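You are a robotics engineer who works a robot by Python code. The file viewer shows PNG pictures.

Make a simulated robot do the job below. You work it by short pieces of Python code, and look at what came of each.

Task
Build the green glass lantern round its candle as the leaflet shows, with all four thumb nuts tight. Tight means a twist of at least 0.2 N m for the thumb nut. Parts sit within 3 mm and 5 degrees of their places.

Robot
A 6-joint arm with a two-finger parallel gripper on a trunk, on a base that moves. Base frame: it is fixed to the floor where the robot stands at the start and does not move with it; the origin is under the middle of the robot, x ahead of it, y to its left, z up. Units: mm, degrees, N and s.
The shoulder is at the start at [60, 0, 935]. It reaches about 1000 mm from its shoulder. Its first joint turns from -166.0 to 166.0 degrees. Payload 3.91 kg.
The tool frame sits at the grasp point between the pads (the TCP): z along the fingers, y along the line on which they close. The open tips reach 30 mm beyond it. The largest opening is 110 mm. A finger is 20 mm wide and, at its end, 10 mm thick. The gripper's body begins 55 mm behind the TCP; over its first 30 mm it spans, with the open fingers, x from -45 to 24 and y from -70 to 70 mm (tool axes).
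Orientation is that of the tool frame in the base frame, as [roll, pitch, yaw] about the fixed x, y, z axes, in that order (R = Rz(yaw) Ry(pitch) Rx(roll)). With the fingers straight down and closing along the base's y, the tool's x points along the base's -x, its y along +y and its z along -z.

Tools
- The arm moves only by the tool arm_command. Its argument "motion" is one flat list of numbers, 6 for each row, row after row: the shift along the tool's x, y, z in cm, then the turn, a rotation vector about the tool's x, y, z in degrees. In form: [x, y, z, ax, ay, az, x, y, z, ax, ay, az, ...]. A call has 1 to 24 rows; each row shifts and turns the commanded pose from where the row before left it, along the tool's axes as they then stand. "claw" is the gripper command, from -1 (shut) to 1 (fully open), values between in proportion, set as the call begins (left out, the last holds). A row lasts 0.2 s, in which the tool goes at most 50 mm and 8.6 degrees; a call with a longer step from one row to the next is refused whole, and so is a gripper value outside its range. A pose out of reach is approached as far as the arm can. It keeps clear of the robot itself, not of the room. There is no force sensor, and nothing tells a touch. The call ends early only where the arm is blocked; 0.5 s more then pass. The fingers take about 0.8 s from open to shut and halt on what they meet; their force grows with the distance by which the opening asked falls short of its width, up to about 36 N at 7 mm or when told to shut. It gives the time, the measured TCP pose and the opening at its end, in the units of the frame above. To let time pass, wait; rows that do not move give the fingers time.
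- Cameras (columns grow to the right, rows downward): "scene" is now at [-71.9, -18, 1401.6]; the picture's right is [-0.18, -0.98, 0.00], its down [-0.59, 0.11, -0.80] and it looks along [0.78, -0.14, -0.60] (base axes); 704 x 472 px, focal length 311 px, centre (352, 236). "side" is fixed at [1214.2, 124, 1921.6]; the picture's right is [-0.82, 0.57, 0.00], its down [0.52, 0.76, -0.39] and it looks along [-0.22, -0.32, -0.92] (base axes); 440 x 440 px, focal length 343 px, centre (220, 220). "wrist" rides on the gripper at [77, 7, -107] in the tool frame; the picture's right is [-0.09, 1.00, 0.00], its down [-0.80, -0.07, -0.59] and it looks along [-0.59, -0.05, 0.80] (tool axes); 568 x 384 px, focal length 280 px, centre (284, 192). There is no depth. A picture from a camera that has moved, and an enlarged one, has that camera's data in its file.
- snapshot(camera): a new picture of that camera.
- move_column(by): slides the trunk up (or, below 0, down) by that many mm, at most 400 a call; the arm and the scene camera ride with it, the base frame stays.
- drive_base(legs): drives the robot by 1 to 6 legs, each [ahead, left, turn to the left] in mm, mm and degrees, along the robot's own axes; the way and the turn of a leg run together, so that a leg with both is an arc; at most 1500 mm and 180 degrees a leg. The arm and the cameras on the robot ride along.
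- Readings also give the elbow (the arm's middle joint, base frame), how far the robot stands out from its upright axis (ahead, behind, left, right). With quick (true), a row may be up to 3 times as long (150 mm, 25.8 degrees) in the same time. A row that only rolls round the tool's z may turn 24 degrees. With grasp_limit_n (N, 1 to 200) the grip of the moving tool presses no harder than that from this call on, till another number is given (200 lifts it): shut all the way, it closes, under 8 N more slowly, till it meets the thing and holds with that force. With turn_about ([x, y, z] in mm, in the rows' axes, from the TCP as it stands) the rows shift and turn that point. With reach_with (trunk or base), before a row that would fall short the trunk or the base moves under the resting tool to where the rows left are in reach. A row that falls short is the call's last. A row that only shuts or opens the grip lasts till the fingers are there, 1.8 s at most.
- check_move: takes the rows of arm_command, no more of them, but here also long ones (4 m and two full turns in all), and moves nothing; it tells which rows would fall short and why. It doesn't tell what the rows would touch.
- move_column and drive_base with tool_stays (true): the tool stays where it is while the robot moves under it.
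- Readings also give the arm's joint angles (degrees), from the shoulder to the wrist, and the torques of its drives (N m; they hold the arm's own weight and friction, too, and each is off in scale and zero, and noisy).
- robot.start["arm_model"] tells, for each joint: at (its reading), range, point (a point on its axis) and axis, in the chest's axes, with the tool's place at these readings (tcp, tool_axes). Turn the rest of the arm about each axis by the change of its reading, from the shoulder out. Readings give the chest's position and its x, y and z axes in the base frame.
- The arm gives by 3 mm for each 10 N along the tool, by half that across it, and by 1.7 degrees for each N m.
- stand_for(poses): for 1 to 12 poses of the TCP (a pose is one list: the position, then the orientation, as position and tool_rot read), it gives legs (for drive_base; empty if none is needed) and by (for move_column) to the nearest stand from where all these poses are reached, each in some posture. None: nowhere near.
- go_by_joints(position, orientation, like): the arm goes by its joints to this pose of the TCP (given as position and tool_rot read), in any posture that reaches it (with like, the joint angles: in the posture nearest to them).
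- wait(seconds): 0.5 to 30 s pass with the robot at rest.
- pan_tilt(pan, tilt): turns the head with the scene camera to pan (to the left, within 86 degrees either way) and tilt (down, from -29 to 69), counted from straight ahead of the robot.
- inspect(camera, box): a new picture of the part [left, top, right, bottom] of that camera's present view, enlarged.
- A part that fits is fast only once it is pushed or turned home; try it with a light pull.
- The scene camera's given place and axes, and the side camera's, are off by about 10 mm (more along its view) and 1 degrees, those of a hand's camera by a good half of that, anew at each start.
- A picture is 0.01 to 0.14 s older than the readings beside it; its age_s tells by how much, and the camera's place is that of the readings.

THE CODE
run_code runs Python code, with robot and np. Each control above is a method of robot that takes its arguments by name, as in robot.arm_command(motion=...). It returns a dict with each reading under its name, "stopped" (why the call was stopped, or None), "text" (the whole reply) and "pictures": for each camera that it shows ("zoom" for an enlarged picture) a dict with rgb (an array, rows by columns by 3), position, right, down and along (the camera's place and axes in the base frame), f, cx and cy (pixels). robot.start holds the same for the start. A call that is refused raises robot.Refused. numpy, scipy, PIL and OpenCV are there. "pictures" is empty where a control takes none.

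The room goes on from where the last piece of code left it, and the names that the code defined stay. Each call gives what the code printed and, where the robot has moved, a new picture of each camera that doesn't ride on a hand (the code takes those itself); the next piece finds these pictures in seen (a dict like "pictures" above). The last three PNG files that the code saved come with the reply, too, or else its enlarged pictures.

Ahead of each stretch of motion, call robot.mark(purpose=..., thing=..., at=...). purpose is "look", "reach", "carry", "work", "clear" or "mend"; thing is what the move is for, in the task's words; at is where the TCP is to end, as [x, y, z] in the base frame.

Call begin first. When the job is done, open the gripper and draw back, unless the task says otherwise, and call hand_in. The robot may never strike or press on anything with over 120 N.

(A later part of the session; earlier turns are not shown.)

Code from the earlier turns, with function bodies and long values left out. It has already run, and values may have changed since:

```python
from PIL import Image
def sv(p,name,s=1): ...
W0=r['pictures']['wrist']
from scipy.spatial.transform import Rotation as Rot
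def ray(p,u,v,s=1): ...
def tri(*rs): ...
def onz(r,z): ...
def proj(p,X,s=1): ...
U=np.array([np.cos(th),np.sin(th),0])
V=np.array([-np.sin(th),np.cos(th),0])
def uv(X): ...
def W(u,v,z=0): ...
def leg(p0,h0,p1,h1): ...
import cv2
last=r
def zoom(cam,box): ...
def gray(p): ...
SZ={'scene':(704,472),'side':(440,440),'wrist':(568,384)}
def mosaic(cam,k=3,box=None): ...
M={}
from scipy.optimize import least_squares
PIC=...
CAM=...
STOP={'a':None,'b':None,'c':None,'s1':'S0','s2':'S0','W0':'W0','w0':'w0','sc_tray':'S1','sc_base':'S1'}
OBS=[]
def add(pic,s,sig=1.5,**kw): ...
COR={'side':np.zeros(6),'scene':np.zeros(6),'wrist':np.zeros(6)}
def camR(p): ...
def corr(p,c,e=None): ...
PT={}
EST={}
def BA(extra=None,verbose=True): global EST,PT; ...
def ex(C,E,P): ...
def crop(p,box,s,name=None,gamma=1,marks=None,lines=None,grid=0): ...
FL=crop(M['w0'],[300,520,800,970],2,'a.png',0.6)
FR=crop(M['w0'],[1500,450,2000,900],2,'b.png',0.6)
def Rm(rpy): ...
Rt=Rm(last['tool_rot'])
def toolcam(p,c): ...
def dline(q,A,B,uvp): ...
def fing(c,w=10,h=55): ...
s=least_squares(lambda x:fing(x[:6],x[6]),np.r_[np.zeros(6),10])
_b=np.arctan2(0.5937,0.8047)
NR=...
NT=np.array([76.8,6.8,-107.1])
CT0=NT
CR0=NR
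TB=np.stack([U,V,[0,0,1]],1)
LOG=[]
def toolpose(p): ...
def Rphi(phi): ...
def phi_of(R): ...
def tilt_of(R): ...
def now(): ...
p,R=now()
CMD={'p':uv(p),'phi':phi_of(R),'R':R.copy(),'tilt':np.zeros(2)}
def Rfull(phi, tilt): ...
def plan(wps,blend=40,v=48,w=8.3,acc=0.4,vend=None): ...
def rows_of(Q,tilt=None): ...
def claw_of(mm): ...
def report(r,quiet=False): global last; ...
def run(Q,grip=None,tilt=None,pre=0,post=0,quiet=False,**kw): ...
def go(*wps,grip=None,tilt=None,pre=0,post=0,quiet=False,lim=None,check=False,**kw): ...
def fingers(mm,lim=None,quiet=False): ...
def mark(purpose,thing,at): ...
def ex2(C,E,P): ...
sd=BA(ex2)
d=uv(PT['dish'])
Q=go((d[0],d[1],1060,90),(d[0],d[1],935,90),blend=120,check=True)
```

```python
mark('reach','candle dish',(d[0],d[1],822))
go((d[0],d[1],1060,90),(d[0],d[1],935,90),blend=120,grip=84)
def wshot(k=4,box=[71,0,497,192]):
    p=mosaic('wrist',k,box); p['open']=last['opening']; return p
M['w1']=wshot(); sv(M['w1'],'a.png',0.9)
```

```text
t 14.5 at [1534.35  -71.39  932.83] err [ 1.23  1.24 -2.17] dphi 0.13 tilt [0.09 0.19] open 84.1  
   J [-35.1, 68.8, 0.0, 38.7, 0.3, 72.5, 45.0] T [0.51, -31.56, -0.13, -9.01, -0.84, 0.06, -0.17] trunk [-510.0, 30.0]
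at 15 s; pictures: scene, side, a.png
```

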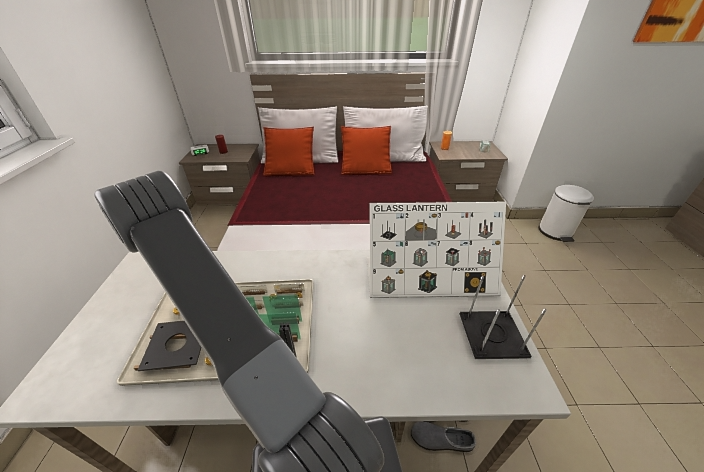

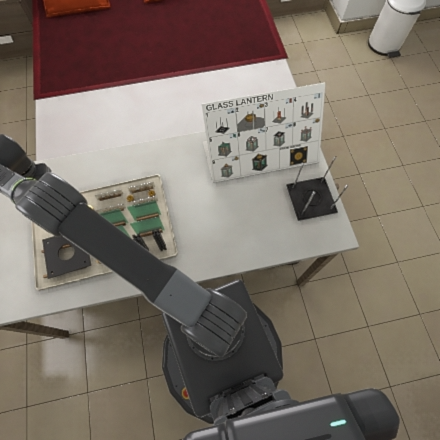

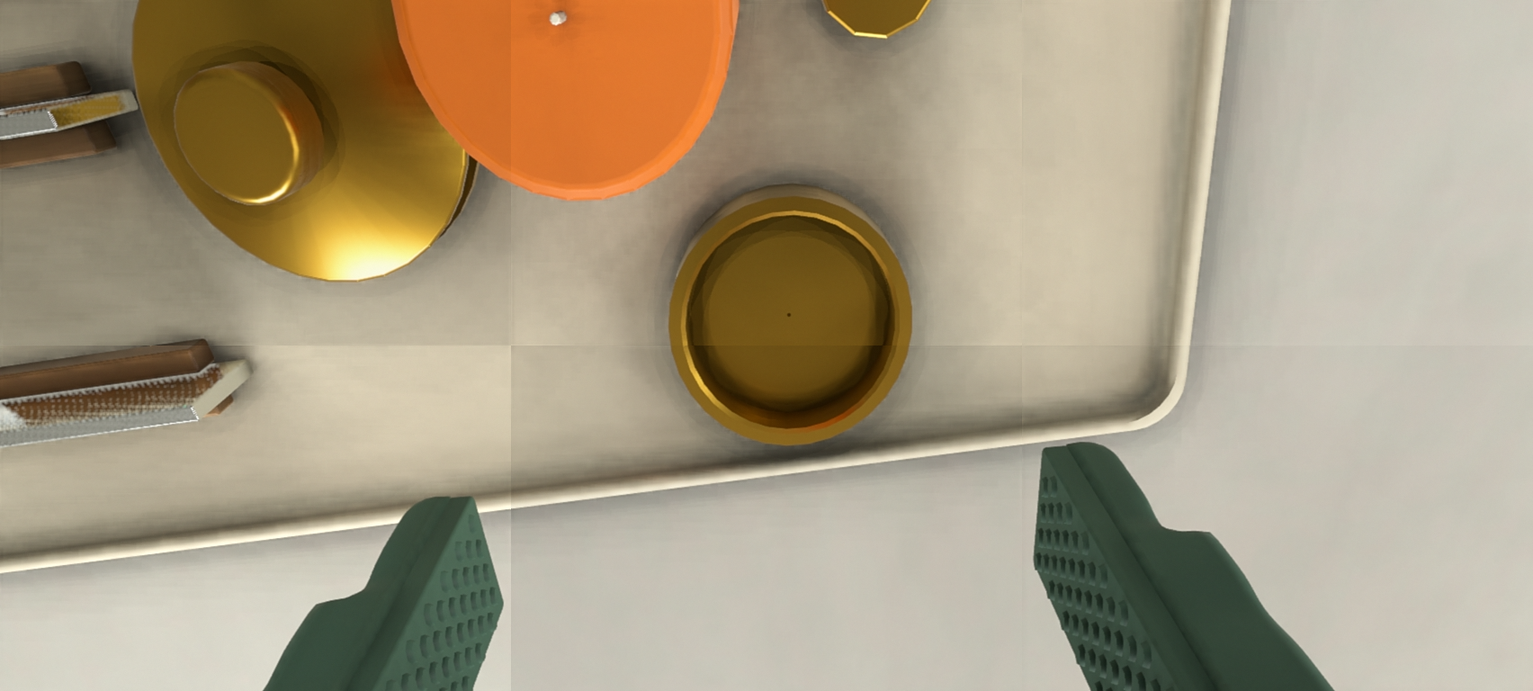

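```python
from scipy.ndimage import map_coordinates, gaussian_filter
PIC['w1']=M['w1'];CAM['w1']='wrist';STOP['w1']=None
PIC['FR']=FR;CAM['FR']='wrist';STOP['FR']=None
add('w1',0.9,1.5,dd=(789,315)); add('w1',0.9,4,cap=(240,133),dish=(790,321),candle=(561,17)); add('FR',1,1.5,dd=(874,130))
def tc(p,cam=None):
    """corrected camera in the table frame"""
    q=corr(p,COR[cam or p['cam']])
    for k in ['position','right','down','along']: q[k]=TB.T@q[k]
    return q
def hc(p):
    """corrected wrist camera in the tool frame"""
    return toolcam(p,COR['wrist'])
def circ(c,r,n=48,a0=0,a1=360):
    a=np.radians(np.linspace(a0,a1,n)); return np.stack([c[0]+r*np.cos(a),c[1]+r*np.sin(a),np.full(n,c[2])],1)
def seg(a,b,n=12,t0=0,t1=1): return np.array(a,float)+np.linspace(t0,t1,n)[:,None]*(np.array(b,float)-np.array(a,float))
def show(q,curves,box=None,s=1,name='a.png',gamma=1,col=(255,0,255),pad=30,maxw=1000,dots=True):
    if box is None:
        P=np.concatenate([proj(q,c) for c in curves]); box=[*np.floor(P.min(0)-pad),*np.ceil(P.max(0)+pad)]
        s=min(maxw/(box[2]-box[0]),maxw*0.8/(box[3]-box[1]),4)
    c=crop(q,box,s,None,gamma); im=c['rgb'].copy()
    for cu in curves:
        for x in proj(c,np.atleast_2d(cu)): cv2.circle(im,(int((x[0]-.5)*16),int((x[1]-.5)*16)),20,col,-1,cv2.LINE_AA,4)
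    if name: Image.fromarray(im).save(name)
    c['ov']=im
    return c
def edges(q,cu,rng,sign=0):
    if 'g' not in q: q['g']=gaussian_filter(np.sqrt(q['rgb'].astype(float))*16,(0.8,0.8,0))
    P=proj(q,cu); T=np.gradient(P,axis=0); T/=np.linalg.norm(T,axis=1)[:,None]; N=np.stack([T[:,1],-T[:,0]],1)
    t=np.arange(-rng-1,rng+1.01,0.25); prof=0
    for o in (-2,-1,0,1,2):
        X=P[:,None]+N[:,None]*t[None,:,None]+T[:,None]*o-0.5
        prof=prof+np.stack([map_coordinates(q['g'][...,c],[X[...,1],X[...,0]],order=1,mode='nearest') for c in range(3)],-1)/5
    G=(prof[:,4:]-prof[:,:-4]); tt=t[2:-2]
    g=np.linalg.norm(G,axis=-1) if sign==0 else np.maximum(sign*G.sum(-1)/1.73,0)
    k=np.argmax(g*(1-0.3*(tt/rng)**2),1); off=[]
    for i,kk in enumerate(k):
        a,b=max(kk-4,0),min(kk+5,len(tt)); w=np.maximum(g[i,a:b]-0.5*g[i,kk],0)+1e-9; off.append((w*tt[a:b]).sum()/w.sum())
    h,w=q['rgb'].shape[:2]; ok=(P[:,0]>3)&(P[:,1]>3)&(P[:,0]<w-3)&(P[:,1]<h-3)
    return P+N*np.array(off)[:,None],N,np.minimum(g[np.arange(len(k)),k]/6,1)*ok
def efit(model,x0,rngs=(10,5,3),prior=None,verbose=True):
    """model(x) -> list of (cam, curve[,sign])"""
    x=np.array(x0,float)
    for rg in rngs:
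        E=[edges(m[0],m[1],rg,m[2] if len(m)>2 else 0) for m in model(x)]
        def res(y):
            o=[((proj(m[0],m[1])-e[0])*e[1]).sum(1)*e[2] for m,e in zip(model(y),E)]
            if prior is not None: o.append((y-np.array(x0))/np.array(prior))
            return np.concatenate(o)
        s=least_squares(res,x,loss='cauchy',f_scale=max(rg/4,0.5)); x=s.x
    if verbose: print('fit',x,'med res %.2f'%np.median(np.abs(s.fun)),'sd',np.sqrt(np.diag(np.linalg.pinv(s.jac.T@s.jac))))
    return x
sd=BA(ex2)
for n in ['dish','dd','candle','cap','ring','n1','Ab','At']: print(n,uv(PT[n]),sd[2][n])
q1=tc(M['w1']); q0=tc(M['w0'])
d=uv(PT['dish'])
xd=efit(lambda x:[(q1,circ(x[:3],x[3],30,170,370)),(q1,circ([x[0],x[1],x[4]],x[3],12,60,120)),(q0,circ(x[:3],x[3],20,230,400)),(q0,circ([x[0],x[1],x[4]],x[3],20,70,200))],[*d,29,d[2]-16])
cs=[circ(xd[:3],xd[3]),circ([xd[0],xd[1],xd[4]],xd[3])]
a=show(q1,cs,name=None,maxw=600);b=show(q0,cs,name=None,maxw=600)
def side_by(cs,name='a.png'):
    h=max(c['ov'].shape[0] for c in cs); Image.fromarray(np.concatenate([np.pad(c['ov'],((0,h-c['ov'].shape[0]),(0,4),(0,0))) for c in cs],1)).save(name)
side_by([a,b])
```

```text
cost 49.767647076549416 137
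side [ 3.46 -3.1   1.85 -0.05 -0.3  -0.56] +- [2.45 2.74 1.56 0.12 0.11 0.09]
scene [ 3.26  7.05 -3.03 -1.26 -0.18  0.45] +- [2.02 1.99 1.63 0.12 0.13 0.12]
wrist [-1.19  5.22  1.43  0.04  0.74  0.34] +- [0.21 0.27 0.25 0.09 0.07 0.07]
out ('W0', 'Ab', array([ 3.03, -3.21]))
out ('W0', 'Cb', array([-0.08, -2.86]))
dish [1541.36  -71.71  796.92] [0.72 0.77 1.38]
dd [1542.61  -72.64  785.91] [0.43 0.51 1.44]
candle [1513.     -4.54  871.63] [0.54 0.47 1.07]
cap [1445.46  -19.05  836.58] [0.6  0.55 0.99]
ring [627.31  83.66 792.69] [1.41 1.27 1.44]
n1 [1202.42  -51.93  797.31] [0.77 0.75 1.09]
Ab [683.37  28.92 790.21] [1.26 1.13 1.25]
At [683.44  29.01 960.78] [1.26 1.13 1.19]
fit [1542.72  -73.63  793.9    29.41  783.3 ] med res 0.46 sd [0.07 0.13 0.49 0.11 0.44]
at 15 s; pictures: a.png
```

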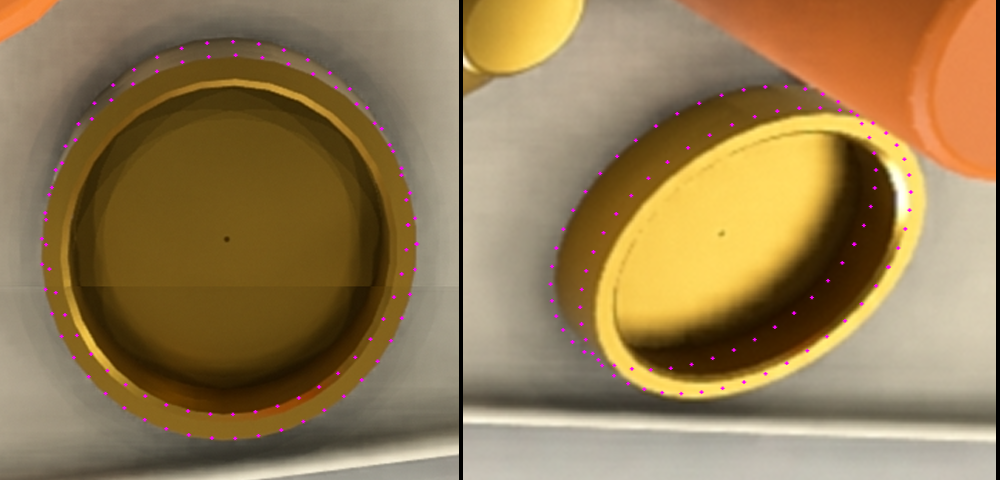

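```python
xd=efit(lambda x:[(q1,circ(x[:3],x[3],30,170,370)),(q1,circ([x[0],x[1],x[4]],x[3],12,60,120)),(q0,circ(x[:3],x[3],20,230,400)),(q0,circ([x[0],x[1],x[4]],x[3],20,80,200))],[1542.7,-72.5,799,29,782.5],rngs=(5,3))
def err(): 
    p,R=now(); return uv(p)-CMD['p']
def errphi():
    p,R=now(); return (phi_of(R)-CMD['phi']+180)%360-180
e=err(); tgt=np.array([xd[0],xd[1],xd[4]+7.5+30])-e
print(tgt)
assert 818<tgt[2]<826
go((tgt[0],tgt[1],880),tgt,v=35)
M['w2']=wshot(); sv(M['w2'],'a.png',0.7)
```

```text
fit [1542.67  -72.6   797.93   28.88  783.35] med res 0.30 sd [0.06 0.14 0.55 0.12 0.28]
[1541.43  -73.83  823.02]
t 16.0 at [1543.64  -70.6   822.85] err [ 2.21  3.24 -0.17] dphi 0.07 tilt [0.   0.11] open 84.1  
   J [-35.8, 78.5, 0.0, 36.8, 0.3, 64.7, 45.6] T [-0.14, -31.26, 0.0, -9.05, -0.78, 0.08, -0.11] trunk [-510.0, 30.0]
at 16 s; pictures: scene, side, a.png
```

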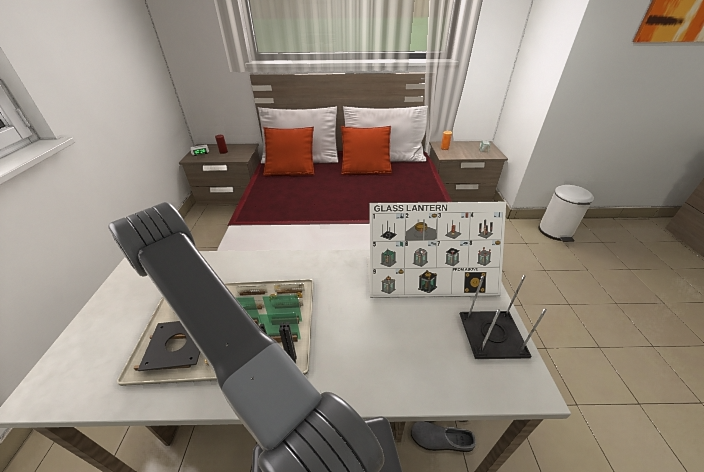

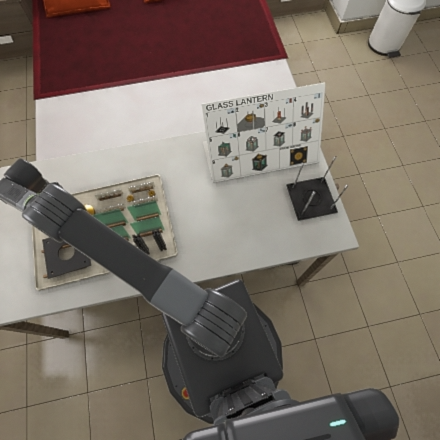

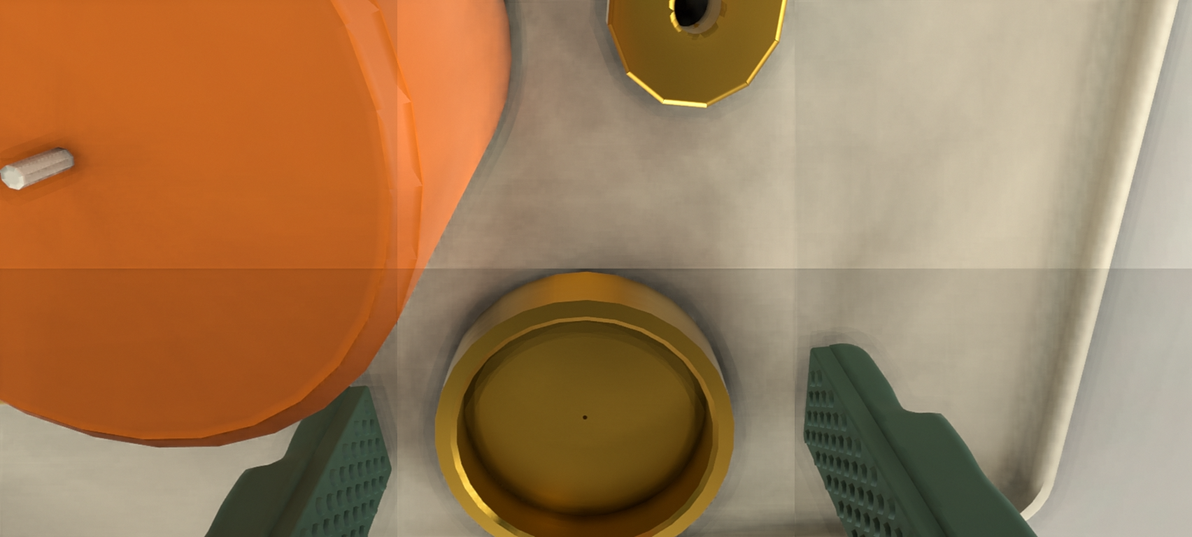

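```python
q2=tc(M['w2'])
print('dot pred',proj(q2,uv(PT['dd']),0.7),'seen (585,417)','wick',proj(q2,uv(PT['candle']),0.7),'seen (64,160)')
print(tri(ray(q1,789,315,.9),ray(q2,585,417,.7)), tri(ray(q1,789,315,.9),ray(tc(FR),874,130)))
x2=efit(lambda x:[(q2,circ(x[:3],x[3],30,-20,200)),(q2,circ([x[0],x[1],x[4]],x[3],16,50,130)),(q1,circ(x[:3],x[3],30,170,370))],xd,rngs=(20,8,3))
for l in LOG: print(uv(l[3]),uv(np.array(l[5]))-uv(l[3]),l[6],Rot.from_matrix(l[4]).as_euler('xyz',degrees=True))
print(last['chest position'],last['robot x, y, heading'])
p=robot.snapshot(camera='scene')['pictures']['scene']; print(p['position'],M['sc_base']['position'])
```

```text
dot pred [586.79 407.35] seen (585,417) wick [ 67.78 117.96] seen (64,160)
(array([1542.48,  -69.96,  795.26]), [0.0, 0.0]) (array([1542.61,  -72.64,  785.92]), [0.0, 0.0])
fit [1542.99  -64.6   816.38   25.03  803.21] med res 0.36 sd [0.03 0.2  0.4  0.07 0.45]
[1534.35  -71.39  932.83] [-0.39 -1.92  1.07] [179.8, -0.4, 68.1] [179.91  -0.19  68.13]
[1543.64  -70.6   822.85] [-0.43  0.81  1.15] [179.8, -0.4, 68.1] [180.    -0.11  68.07]
[1184.6, 94.0, 1094.4] [1183.3, 98.6, -101.7]
[1182.7  168.4 1561.8] [1180.5  171.4 1561.6]
at 16 s; pictures: none, as the robot has not moved
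```

```python
zb=mosaic('scene',4,[420,260,596,378])
print(cv2.phaseCorrelate(gray(M['sc_base']),gray(zb)))
X=PT['ring']; print(proj(zb,X)-proj(M['sc_base'],X))
for p in [M['sc_base'],zb]: print(p['position'],np.round(camR(p),4).ravel().tolist())
print(last['chest axes'])
print(now()[0],M['w2']['position'],robot.snapshot(camera='wrist')['pictures']['wrist']['position'])
x2=efit(lambda x:[(q2,circ([x[0],x[1],x[2]],28.9,30,-20,200)),(q2,circ([x[0],x[1],x[3]],28.9,16,50,130))],[1542.7,-71,798,783],rngs=(20,8,3))
show(q2,[circ([x2[0],x2[1],x2[2]],28.9),circ([x2[0],x2[1],x2[3]],28.9)]);
```

```text
((3.078389974780805, 1.1526985859758838), 0.7473693099728337)
[2.93 1.73]
[1180.5  171.4 1561.6] [-0.9256, 0.2283, -0.3019, 0.3785, 0.558, -0.7385, -0.0002, -0.7978, -0.6029]
[1182.7  168.4 1561.8] [-0.9257, 0.2271, -0.3025, 0.3783, 0.5595, -0.7374, 0.0018, -0.7971, -0.6039]
[[-0.2049, -0.9788, -0.0018], [0.9788, -0.2049, -0.0015], [0.0011, -0.002, 1.0]]
[1404.79 -643.71  822.85] [1439.7 -575.2  930.1] [1439.7 -575.2  930.1]
fit [1542.17  -74.42  784.57  781.42] med res 0.59 sd [0.08 0.23 0.79 0.82]
at 16 s; pictures: a.png
```

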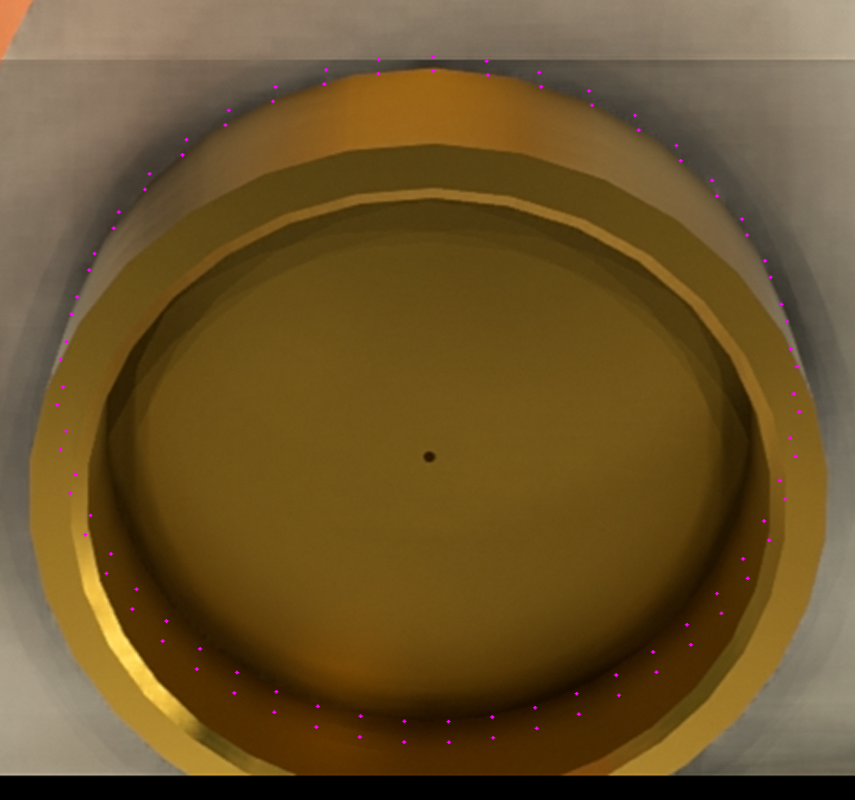

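```python
h2=hc(M['w2']); dt=onz(ray(h2,585,417,.7),36.9); print('dish in tool',dt)
def tool2tab(x,phi=None):
    return TB.T@Rphi(CMD['phi'] if phi is None else phi)@np.array(x,float)
dv=tool2tab([dt[0],dt[1],2.5]); print(dv)
assert np.linalg.norm(dv)<7
go(CMD['p']+dv,grip=0,lim=20,post=5)
M['w3']=wshot(box=[142,48,426,240]); sv(M['w3'],'a.png',0.7)
```

```text
dish in tool [-4.27 -1.61 36.9 ]
[-1.61 -4.27 -2.5 ]
t 17.5 at [1541.98  -75.5   821.29] err [2.15 2.6  0.77] dphi 0.12 tilt [0.08 0.15] open 57.2  
   J [-35.4, 79.2, 0.0, 35.7, 0.2, 65.0, 45.3] T [-0.06, -32.05, -0.01, -8.69, -0.82, -0.06, -0.11] trunk [-510.0, 30.0]
at 17 s; pictures: scene, side, a.png
```

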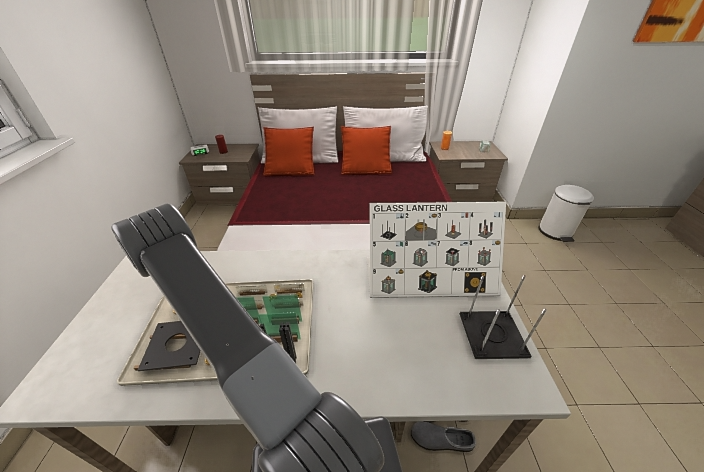

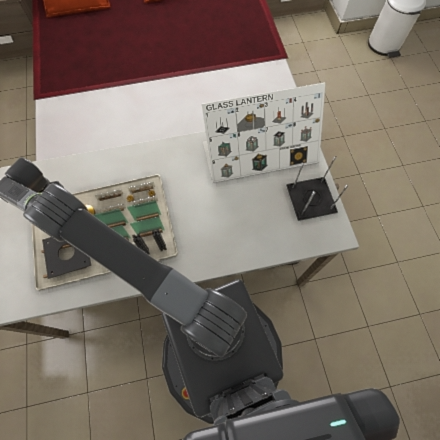

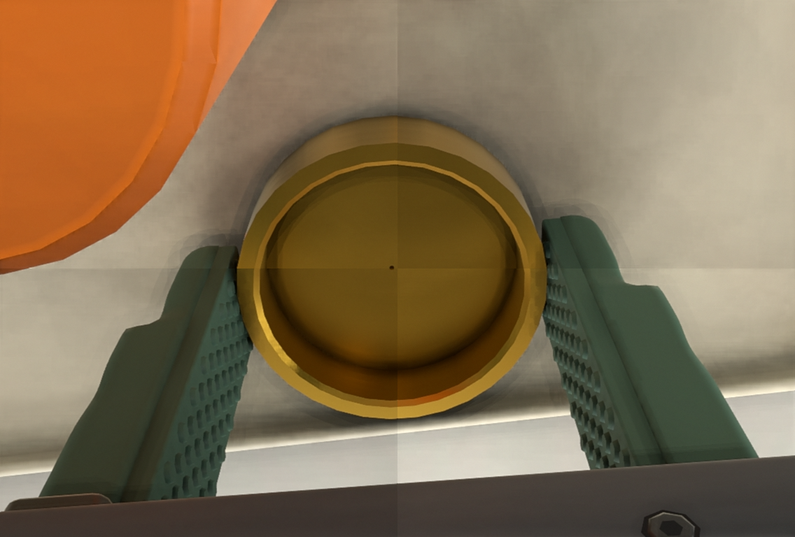

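```python
h3=hc(M['w3']); print(onz(ray(h3,391.5,267.5,.7),35.4))
c=CMD['p'].copy(); rg=uv(PT['ring'])
mark('carry','candle dish',(rg[0],rg[1],828))
wps=[(c[0],c[1],985),(800,rg[1]-20,1045),(rg[0],rg[1],1025)]
Q=go(*wps,blend=[90,80],v=49.5,check=True)
go(*wps,blend=[90,80],v=49.5)
M['w4']=wshot(); sv(M['w4'],'a.png',0.8)
```

```text
[-0.18 -0.15 35.4 ]
24 rows every row is in reach
t 23.3 at [ 629.53   84.34 1024.27] err [ 2.21  0.68 -0.73] dphi 0.20 tilt [0.21 0.23] open 57.2  
   J [52.4, 46.8, 0.0, 67.8, -0.1, 65.6, -42.4] T [0.31, -25.74, -0.19, -9.12, -0.94, 0.02, -0.1] trunk [-510.0, 30.0]
at 23 s; pictures: scene, side, a.png
```

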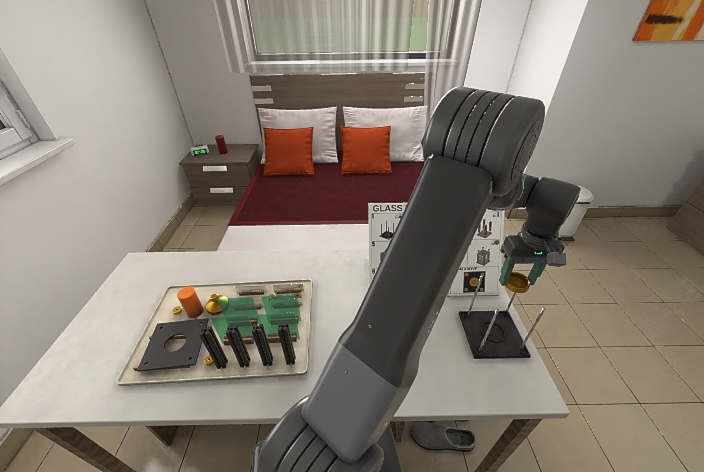

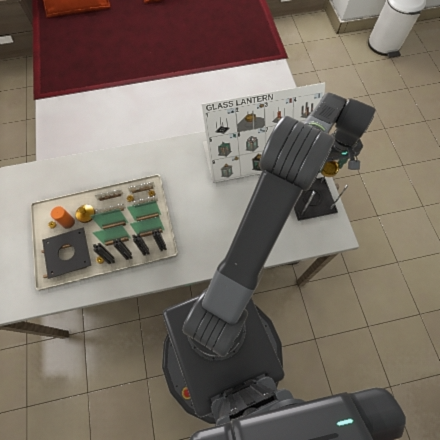

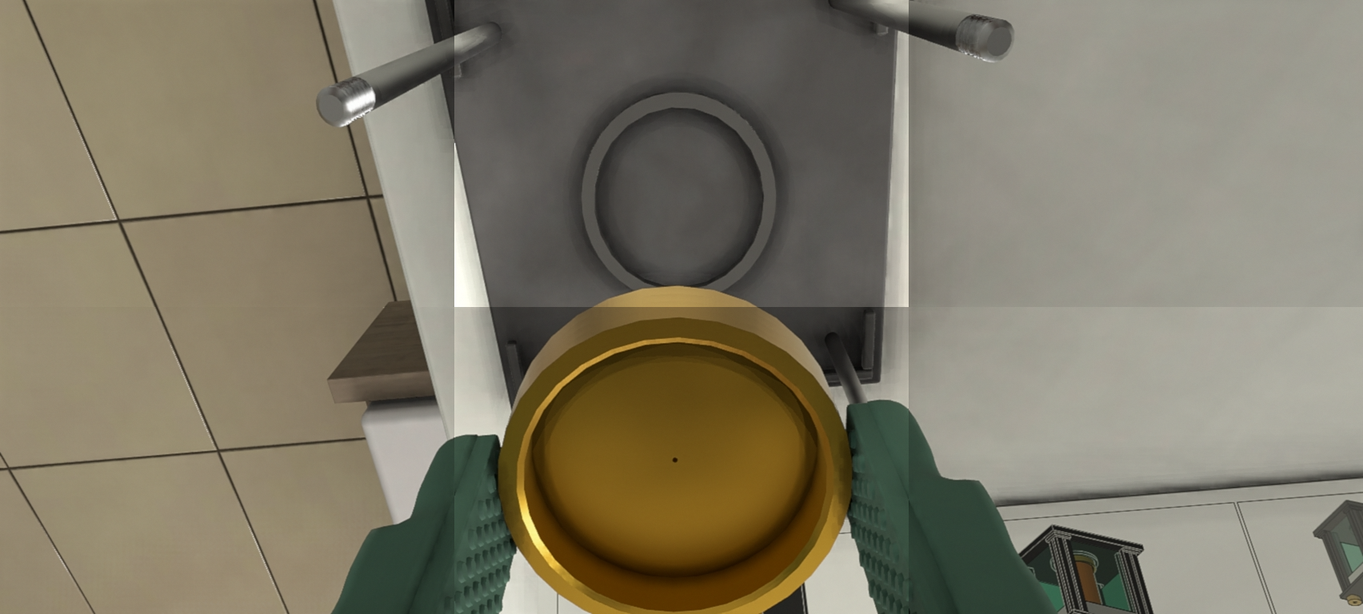

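```python
M['sc4']=mosaic('scene',6,[452,212,569,369]); sv(M['sc4'],'a.png',1.4)
M['sc4t']=mosaic('scene',6,[110,272,344,390]); sv(M['sc4t'],'b.png',1.1)
```

```text
tile off 0 1 (0.7000000000000455, 0.0999999999999659, 1.2999999999999545)
tile off 0 1 (-0.8000000000001819, 0.39999999999997726, 1.2999999999999545)
tile off 1 1 (-0.20000000000004547, -0.39999999999997726, -0.20000000000004547)
at 23 s; pictures: a.png, b.png
```

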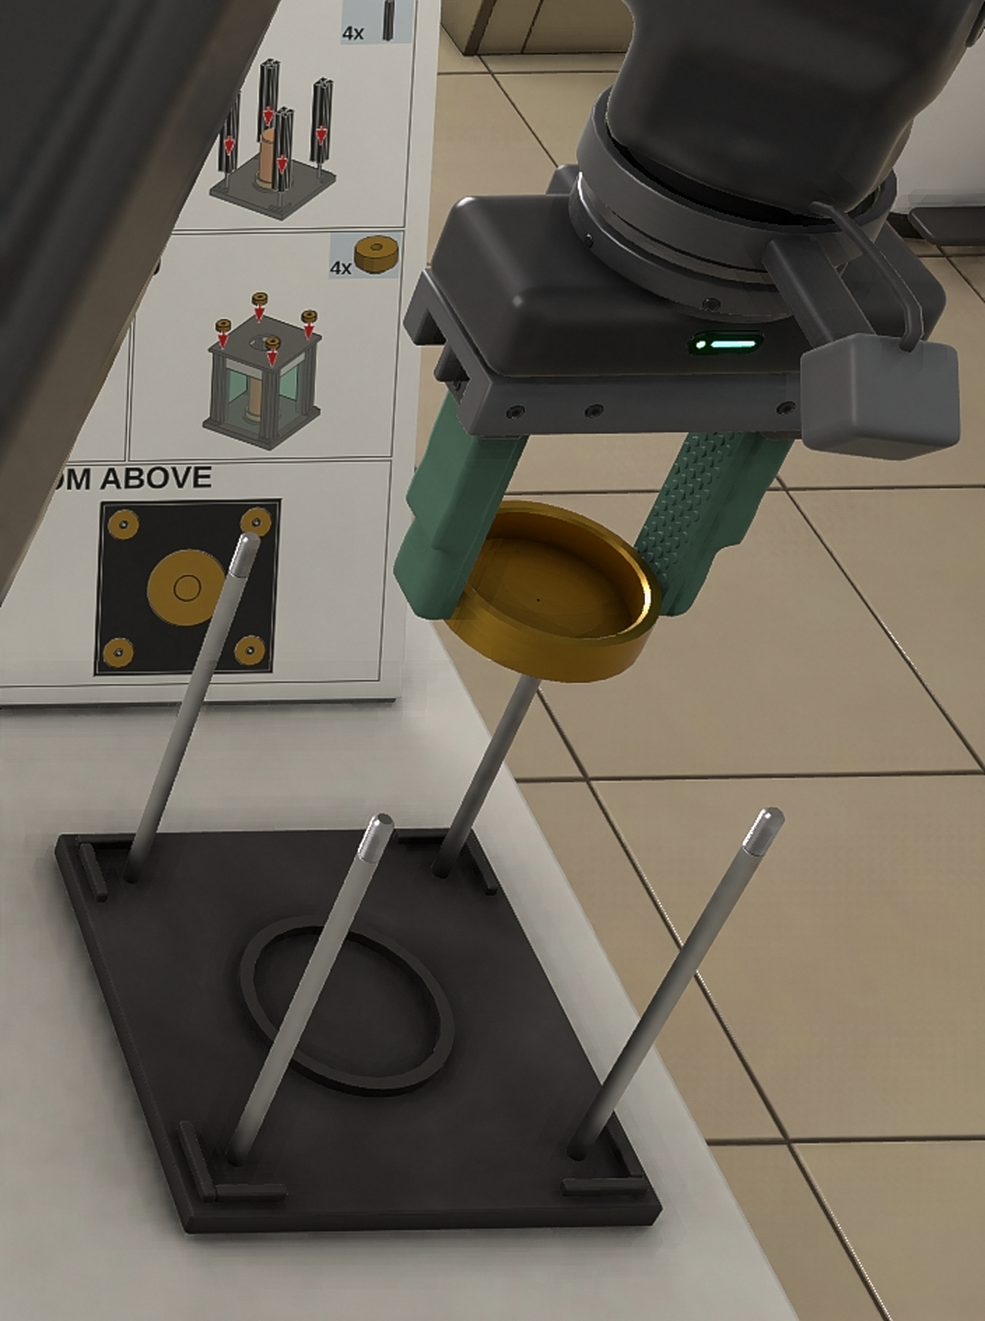

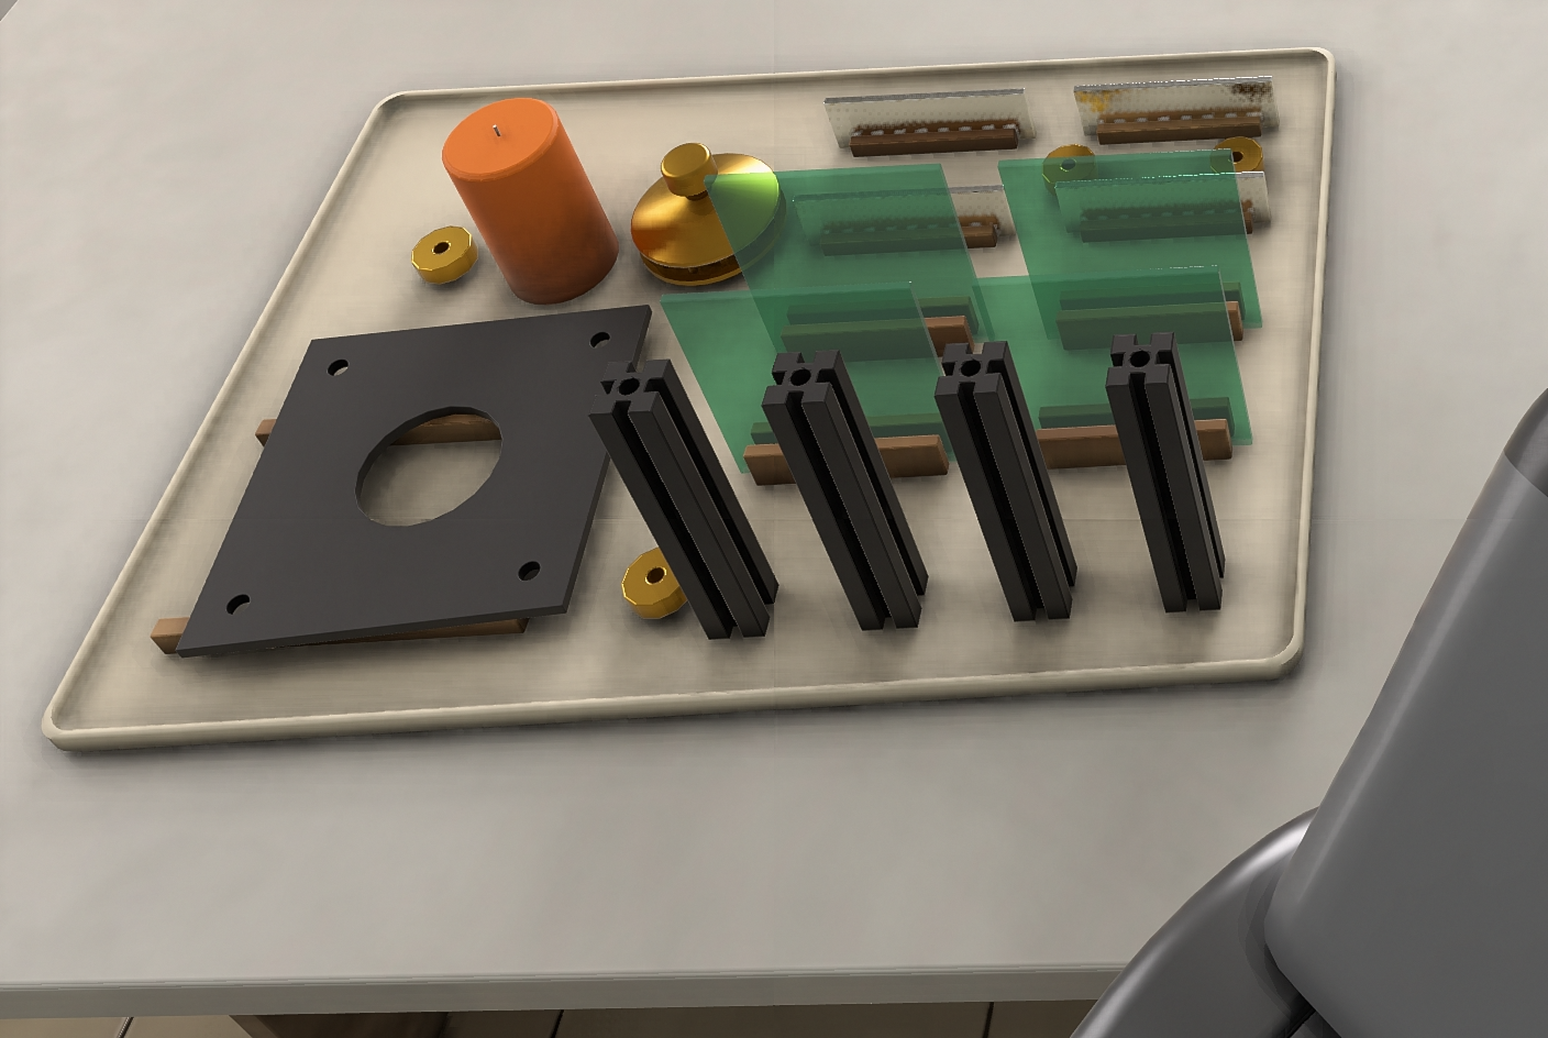

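```python
def mosaic(cam,k=3,box=None):
    w,h=SZ[cam]
    if box is None: box=[0,0,w,h]
    tw,thh=round(w/k,1),round(h/k,1)
    nx=max(1,int(np.ceil((box[2]-box[0]-tw)/(tw-1)-0.03))+1); ny=max(1,int(np.ceil((box[3]-box[1]-thh)/(thh-1)-0.03))+1)
    x0=round(min(max(box[0],0),w-tw-(nx-1)*(tw-1)),1); y0=round(min(max(box[1],0),h-thh-(ny-1)*(thh-1)),1)
    Wd,Hd=int(w+(nx-1)*(tw-1)*k),int(h+(ny-1)*(thh-1)*k)
    img=np.zeros((Hd,Wd,3),np.uint8); P=None
    for j in range(ny):
        for i in range(nx):
            a,b=max(x0+i*(tw-1),0),max(y0+j*(thh-1),0)
            z=zoom(cam,[a,b,min(a+tw,w),min(b+thh,h)])
            if P is None: P=dict(z)
            s=P['f']/z['f']; A=np.array([[s,0,P['cx']-0.5-s*(z['cx']-0.5)],[0,s,P['cy']-0.5-s*(z['cy']-0.5)]])
            im=cv2.warpAffine(z['rgb'],A,(Wd,Hd),flags=cv2.INTER_CUBIC,borderMode=cv2.BORDER_REPLICATE)
            xa=0 if i==0 else int(A[0,2]+k/2); ya=0 if j==0 else int(A[1,2]+k/2)
            img[ya:,xa:]=im[ya:,xa:]
    P['rgb']=img; P['cam']=cam; P['open']=last['opening']; P['cmd']=CMD['p'].copy()
    return P
def reg(n,stop=None): PIC[n]=M[n];CAM[n]=M[n]['cam'];STOP[n]=stop
reg('sc4','S4');reg('sc4t','S4');reg('w4','w4');reg('w2','w2');STOP['w1']='w1';STOP['w0']='w0';STOP['FR']='w0'
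add('sc4',1.4,1.2,dd4=(538,600),At=(250,538),Ct=(382,820),Dt=(772,814)); add('sc4',1.4,2,Ab=(132,877),Bb=(441,872),Cb=(235,1160),Db=(578,1154),ring=(346,1001))
add('sc4t',1.1,1.3,La=(338,367),Lb=(600,340),Lc=(238,604),Ld=(529,571),n3=(440,247),n4=(655,575),n1=(1237,156),n2=(1067,165),candle=(497,136),cap=(686,161),p4=(629,386),p3=(800,376),p2=(970,368),p1=(1139,358))
add('w4',0.8,2,dd4=(675,460),Dt=(334,107),Ct=(994,39),ring=(679,199)); add('w4',.8,4,Ab=(833,341),Db=(490,32))
add('w2',.7,1.5,dd=(585,417)); add('w2',.7,3,candle=(64,160))
OBS=[o for o in OBS if not(o[1]=='dish' and o[0]=='w1')]
def ex3(C,E,P):
    p=corr(M['w4'],np.zeros(6),E['w4']); t,R=toolpose(p)
    return ex2(C,E,P)+list((R.T@(P['dd4']-t)-[0,0,35.4])/[1.5,1.5,1.2])
sd=BA(ex3)
for n in ['dish','dd','candle','cap','ring','n1','Ab','At','Ct','Dt','p1','p4']: print(n,uv(PT[n]),sd[2][n])
for k in EST: print(k,TB.T@EST[k][:3],TB.T@EST[k][3:])
print(fing(COR['wrist'],9.57))
```

```text
cost 56.46219008033712 197
side [ 1.01 -4.03  5.48 -0.09 -0.3  -0.35] +- [2.16 2.29 1.35 0.11 0.1  0.06]
scene [ 0.56  6.87  0.13 -1.23 -0.08  0.62] +- [1.62 1.4  1.23 0.1  0.11 0.09]
wrist [-0.56  4.36  1.7  -0.28  0.5   0.39] +- [0.29 0.3  0.22 0.11 0.11 0.07]
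out ('W0', 'Ab', array([ 3.52, -3.83]))
out ('W0', 'Cb', array([-0.04, -3.5 ]))
out ('W0', 'ring', array([-0.69,  2.53]))
dish [1540.47  -73.04  799.17] [0.96 1.01 1.33]
dd [1542.1   -73.72  788.06] [0.63 0.86 1.42]
candle [1513.09   -6.05  873.07] [0.65 0.59 0.92]
cap [1445.56  -20.32  838.04] [0.72 0.74 1.  ]
ring [631.08  84.92 793.1 ] [0.92 0.79 1.07]
n1 [1203.18  -52.37  798.64] [0.71 0.73 0.94]
Ab [686.39  29.93 790.29] [0.83 0.72 0.92]
At [686.46  29.99 960.56] [0.81 0.69 0.85]
Ct [686.31 139.98 960.48] [0.76 0.65 0.84]
Dt [576.34 139.71 960.38] [0.86 0.72 0.87]
p1 [1194.31  159.52  935.73] [0.79 0.67 0.92]
p4 [1373.77  168.02  935.62] [0.76 0.72 0.93]
S0 [ 0.68 -0.89 -0.33] [-0.05  0.02 -0.03]
S1 [0.07 0.04 0.22] [ 0.   -0.03 -0.  ]
S4 [ 0.05  0.06 -0.11] [-0.01 -0.02  0.  ]
W0 [-0.01 -0.44 -0.26] [ 0.03  0.12 -0.04]
w0 [ 0.46  0.42 -0.5 ] [ 0.18 -0.23 -0.01]
w1 [-0.03 -0.65  0.29] [-0.06  0.03  0.04]
w2 [0.   0.42 0.2 ] [-0.03 -0.   -0.02]
w4 [-0.61 -0.12  0.16] [-0.08  0.08 -0.04]
[ 1.41  1.74 -1.37 -0.21 -1.57 -1.04 -0.53  1.62  0.44 -0.58  2.36 -0.77]
at 23 s; pictures: none, as the robot has not moved
```

```python
def tce(n):
    q=corr(M[n],COR[M[n]['cam']],EST.get(STOP.get(n)))
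    for k in ['position','right','down','along']: q[k]=TB.T@q[k]
    return q
q4=tc(M['w4']); s4=tc(M['sc4'])
xr=efit(lambda x:[(q4,circ([x[0],x[1],793.5],x[2],30,-50,230),-1),(q4,circ([x[0],x[1],793.5],x[3],30,-50,230),1)],[631,85,30.3,35],rngs=(6,3))
xr2=efit(lambda x:[(s4,circ([x[0],x[1],793.5],xr[2],30,0,360)),(s4,circ([x[0],x[1],793.5],xr[3],30,0,360)),(s4,circ([x[0],x[1],x[2]],xr[3],14,0,100))],[631,85,789.5],rngs=(3,2))
side_by([show(q4,[circ([*xr[:2],793.5],xr[2]),circ([*xr[:2],793.5],xr[3])],name=None,maxw=600,gamma=.7),show(s4,[circ([*xr2[:2],793.5],xr[2]),circ([*xr2[:2],793.5],xr[3]),circ(xr2,xr[3],12,0,100)],name=None,maxw=600,gamma=.5)])
```

```text
fit [632.71  84.86  29.66  34.13] med res 0.15 sd [0.05 0.06 0.06 0.06]
fit [630.5   84.27 788.72] med res 0.14 sd [0.11 0.12 0.3 ]
at 23 s; pictures: a.png
```

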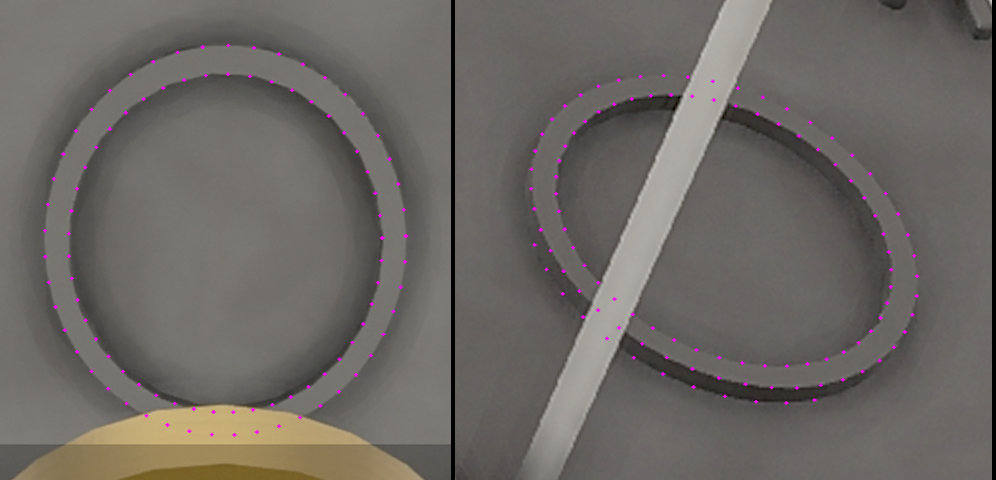

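```python
e=err(); t=np.array([631.6,84.8,839])-e
go((t[0],t[1],960),t,v=40,vend=0.3)
M['w5']=wshot(box=[142,0,426,192]); M['sc5']=mosaic('scene',6,[440,290,557,368])
q5=tc(M['w5']); s5=tc(M['sc5'])
cs=[circ([631.5,84.8,793.8],29.7),circ([631.5,84.8,793.8],34.15)]
side_by([show(q5,cs,name=None,maxw=800,gamma=.7),show(s5,cs,name=None,maxw=700,gamma=.6,pad=60)])
```

```text
t 25.1 at [632.3   86.88 838.18] err [ 2.92  2.76 -1.55] dphi 0.18 tilt [0.15 0.15] open 57.2  
   J [52.4, 63.1, 0.0, 71.7, -0.1, 45.3, -42.3] T [0.52, -27.32, 0.02, -6.71, -0.81, -0.09, -0.15] trunk [-510.0, 30.0]
at 25 s; pictures: scene, side, a.png
```

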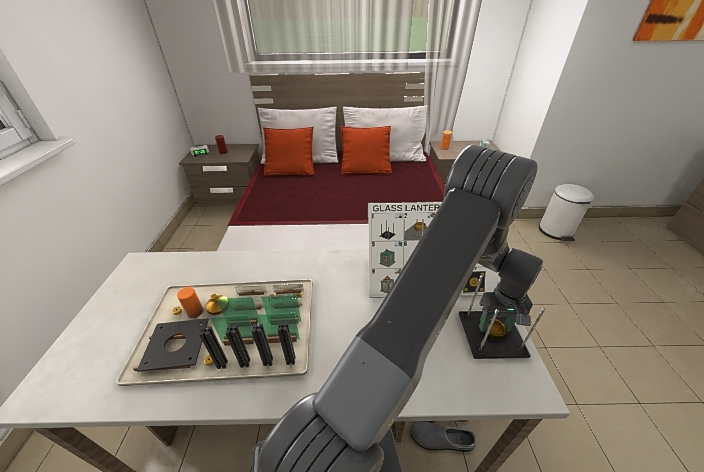

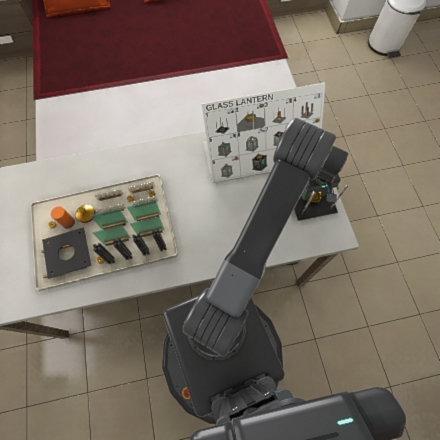

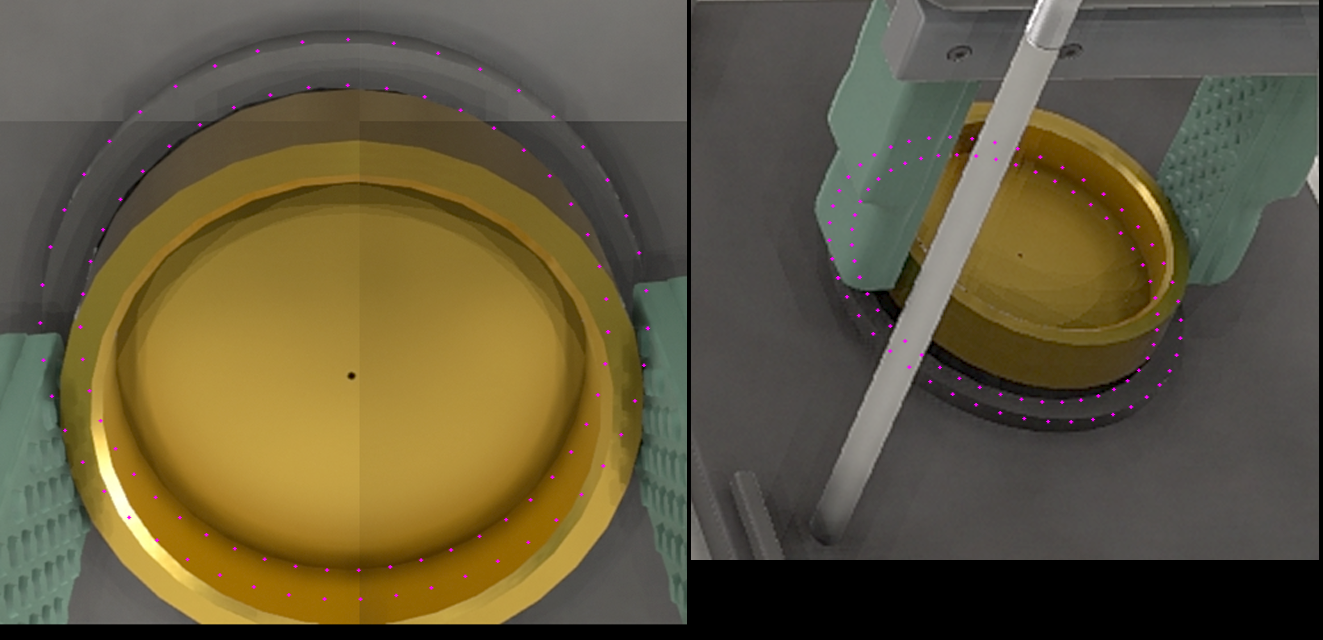

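```python
xr=efit(lambda x:[(q5,circ([x[0],x[1],793.8],34.15,30,15,165),1)],[631.5,84.8],rngs=(4,2))
xs=efit(lambda x:[(s5,circ([x[0],x[1],793.8],34.15,30,30,190)),(s5,circ([x[0],x[1],793.8],29.7,20,70,150))],[631.5,84.8],rngs=(3,2))
c=uv(now()[0])
xdw=efit(lambda x:[(q5,circ([x[0],x[1],x[2]],28.85,30,20,160)),(q5,circ([x[0],x[1],x[3]],28.85,30,-60,-20)),(q5,circ([x[0],x[1],x[3]],28.85,30,200,240)),(q5,circ([x[0],x[1],x[3]],28.85,30,20,160)),
  (s5,circ([x[0],x[1],x[2]],28.85,20,70,140)),(s5,circ([x[0],x[1],x[3]],28.85,20,70,150))],[c[0],c[1],c[2]-38,c[2]-23.5],rngs=(8,4,2))
print(c)
def aim(t,phi=None,**kw):
    """go so that the real TCP ends at t"""
    e=err(); t=np.array(t,float)-e
    return go(list(t)+([phi-errphi()] if phi is not None else []),**kw)
off=xdw[:3]-c; print(off)
assert np.abs(off[:2]).max()<1.5 and abs(off[2]+38)<2
RC=(xr+xs)/2
aim([RC[0]-off[0],RC[1]-off[1],795.5-off[2]],v=10)
```

```text
fit [631.57  84.48] med res 0.27 sd [0.06 0.05]
fit [630.43  84.16] med res 0.17 sd [0.21 0.11]
fit [632.4   87.49 801.72 816.82] med res 0.25 sd [0.03 0.05 0.25 0.09]
[632.3   86.88 838.18]
[  0.09   0.61 -36.46]
t 25.9 at [630.57  84.23 830.49] err [ 2.58  3.28 -3.02] dphi 0.16 tilt [0.16 0.14] open 57.2  
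   J [52.2, 64.1, 0.0, 70.7, -0.1, 45.4, -42.2] T [0.34, -28.26, 0.03, -6.29, -0.67, 0.05, -0.12] trunk [-510.0, 30.0]
at 26 s; pictures: scene, side
```

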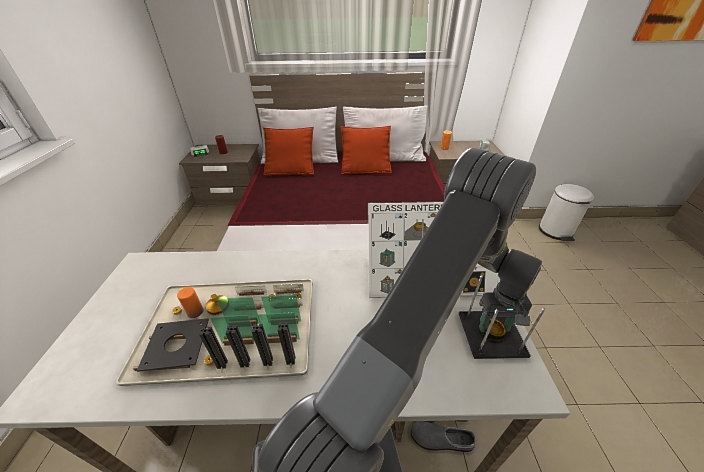

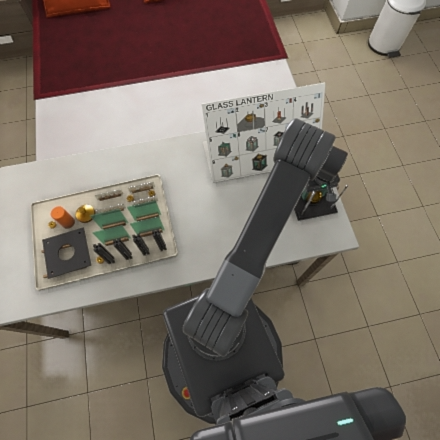

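```python
M['w6']=wshot(box=[142,0,426,192]); M['sc6']=mosaic('scene',6,[440,290,557,368])
q6=tc(M['w6']); s6=tc(M['sc6']); c=uv(now()[0])
xr=efit(lambda x:[(q6,circ([x[0],x[1],793.8],34.15,30,15,165),1)],[631.5,84.8],rngs=(4,2))
xs=efit(lambda x:[(s6,circ([x[0],x[1],793.8],34.15,30,30,190))],[630.5,84.2],rngs=(3,2))
xw=efit(lambda x:[(q6,circ([x[0],x[1],x[2]],28.85,30,20,160)),(q6,circ([x[0],x[1],x[2]+15.1],28.85,30,-60,-20)),(q6,circ([x[0],x[1],x[2]+15.1],28.85,30,200,240)),(q6,circ([x[0],x[1],x[2]+15.1],28.85,30,20,160))],c+off,rngs=(6,3,2))
xsd=efit(lambda x:[(s6,circ([x[0],x[1],xw[2]],28.85,20,70,140)),(s6,circ([x[0],x[1],xw[2]+15.1],28.85,40,-30,150))],(c+off)[:2],rngs=(3,2))
side_by([show(q6,[circ([*xr,793.8],34.15),circ(xw,28.85)],name=None,maxw=700,gamma=.7),show(s6,[circ([*xs,793.8],34.15)],name=None,maxw=600,gamma=.6,pad=40)])
```

```text
fit [631.94  85.8 ] med res 0.13 sd [0.11 0.13]
fit [630.48  84.07] med res 0.09 sd [0.22 0.15]
fit [630.67  84.83 794.04] med res 0.21 sd [0.03 0.05 0.08]
fit [630.57  85.08] med res 0.77 sd [0.36 0.18]
at 26 s; pictures: a.png
```

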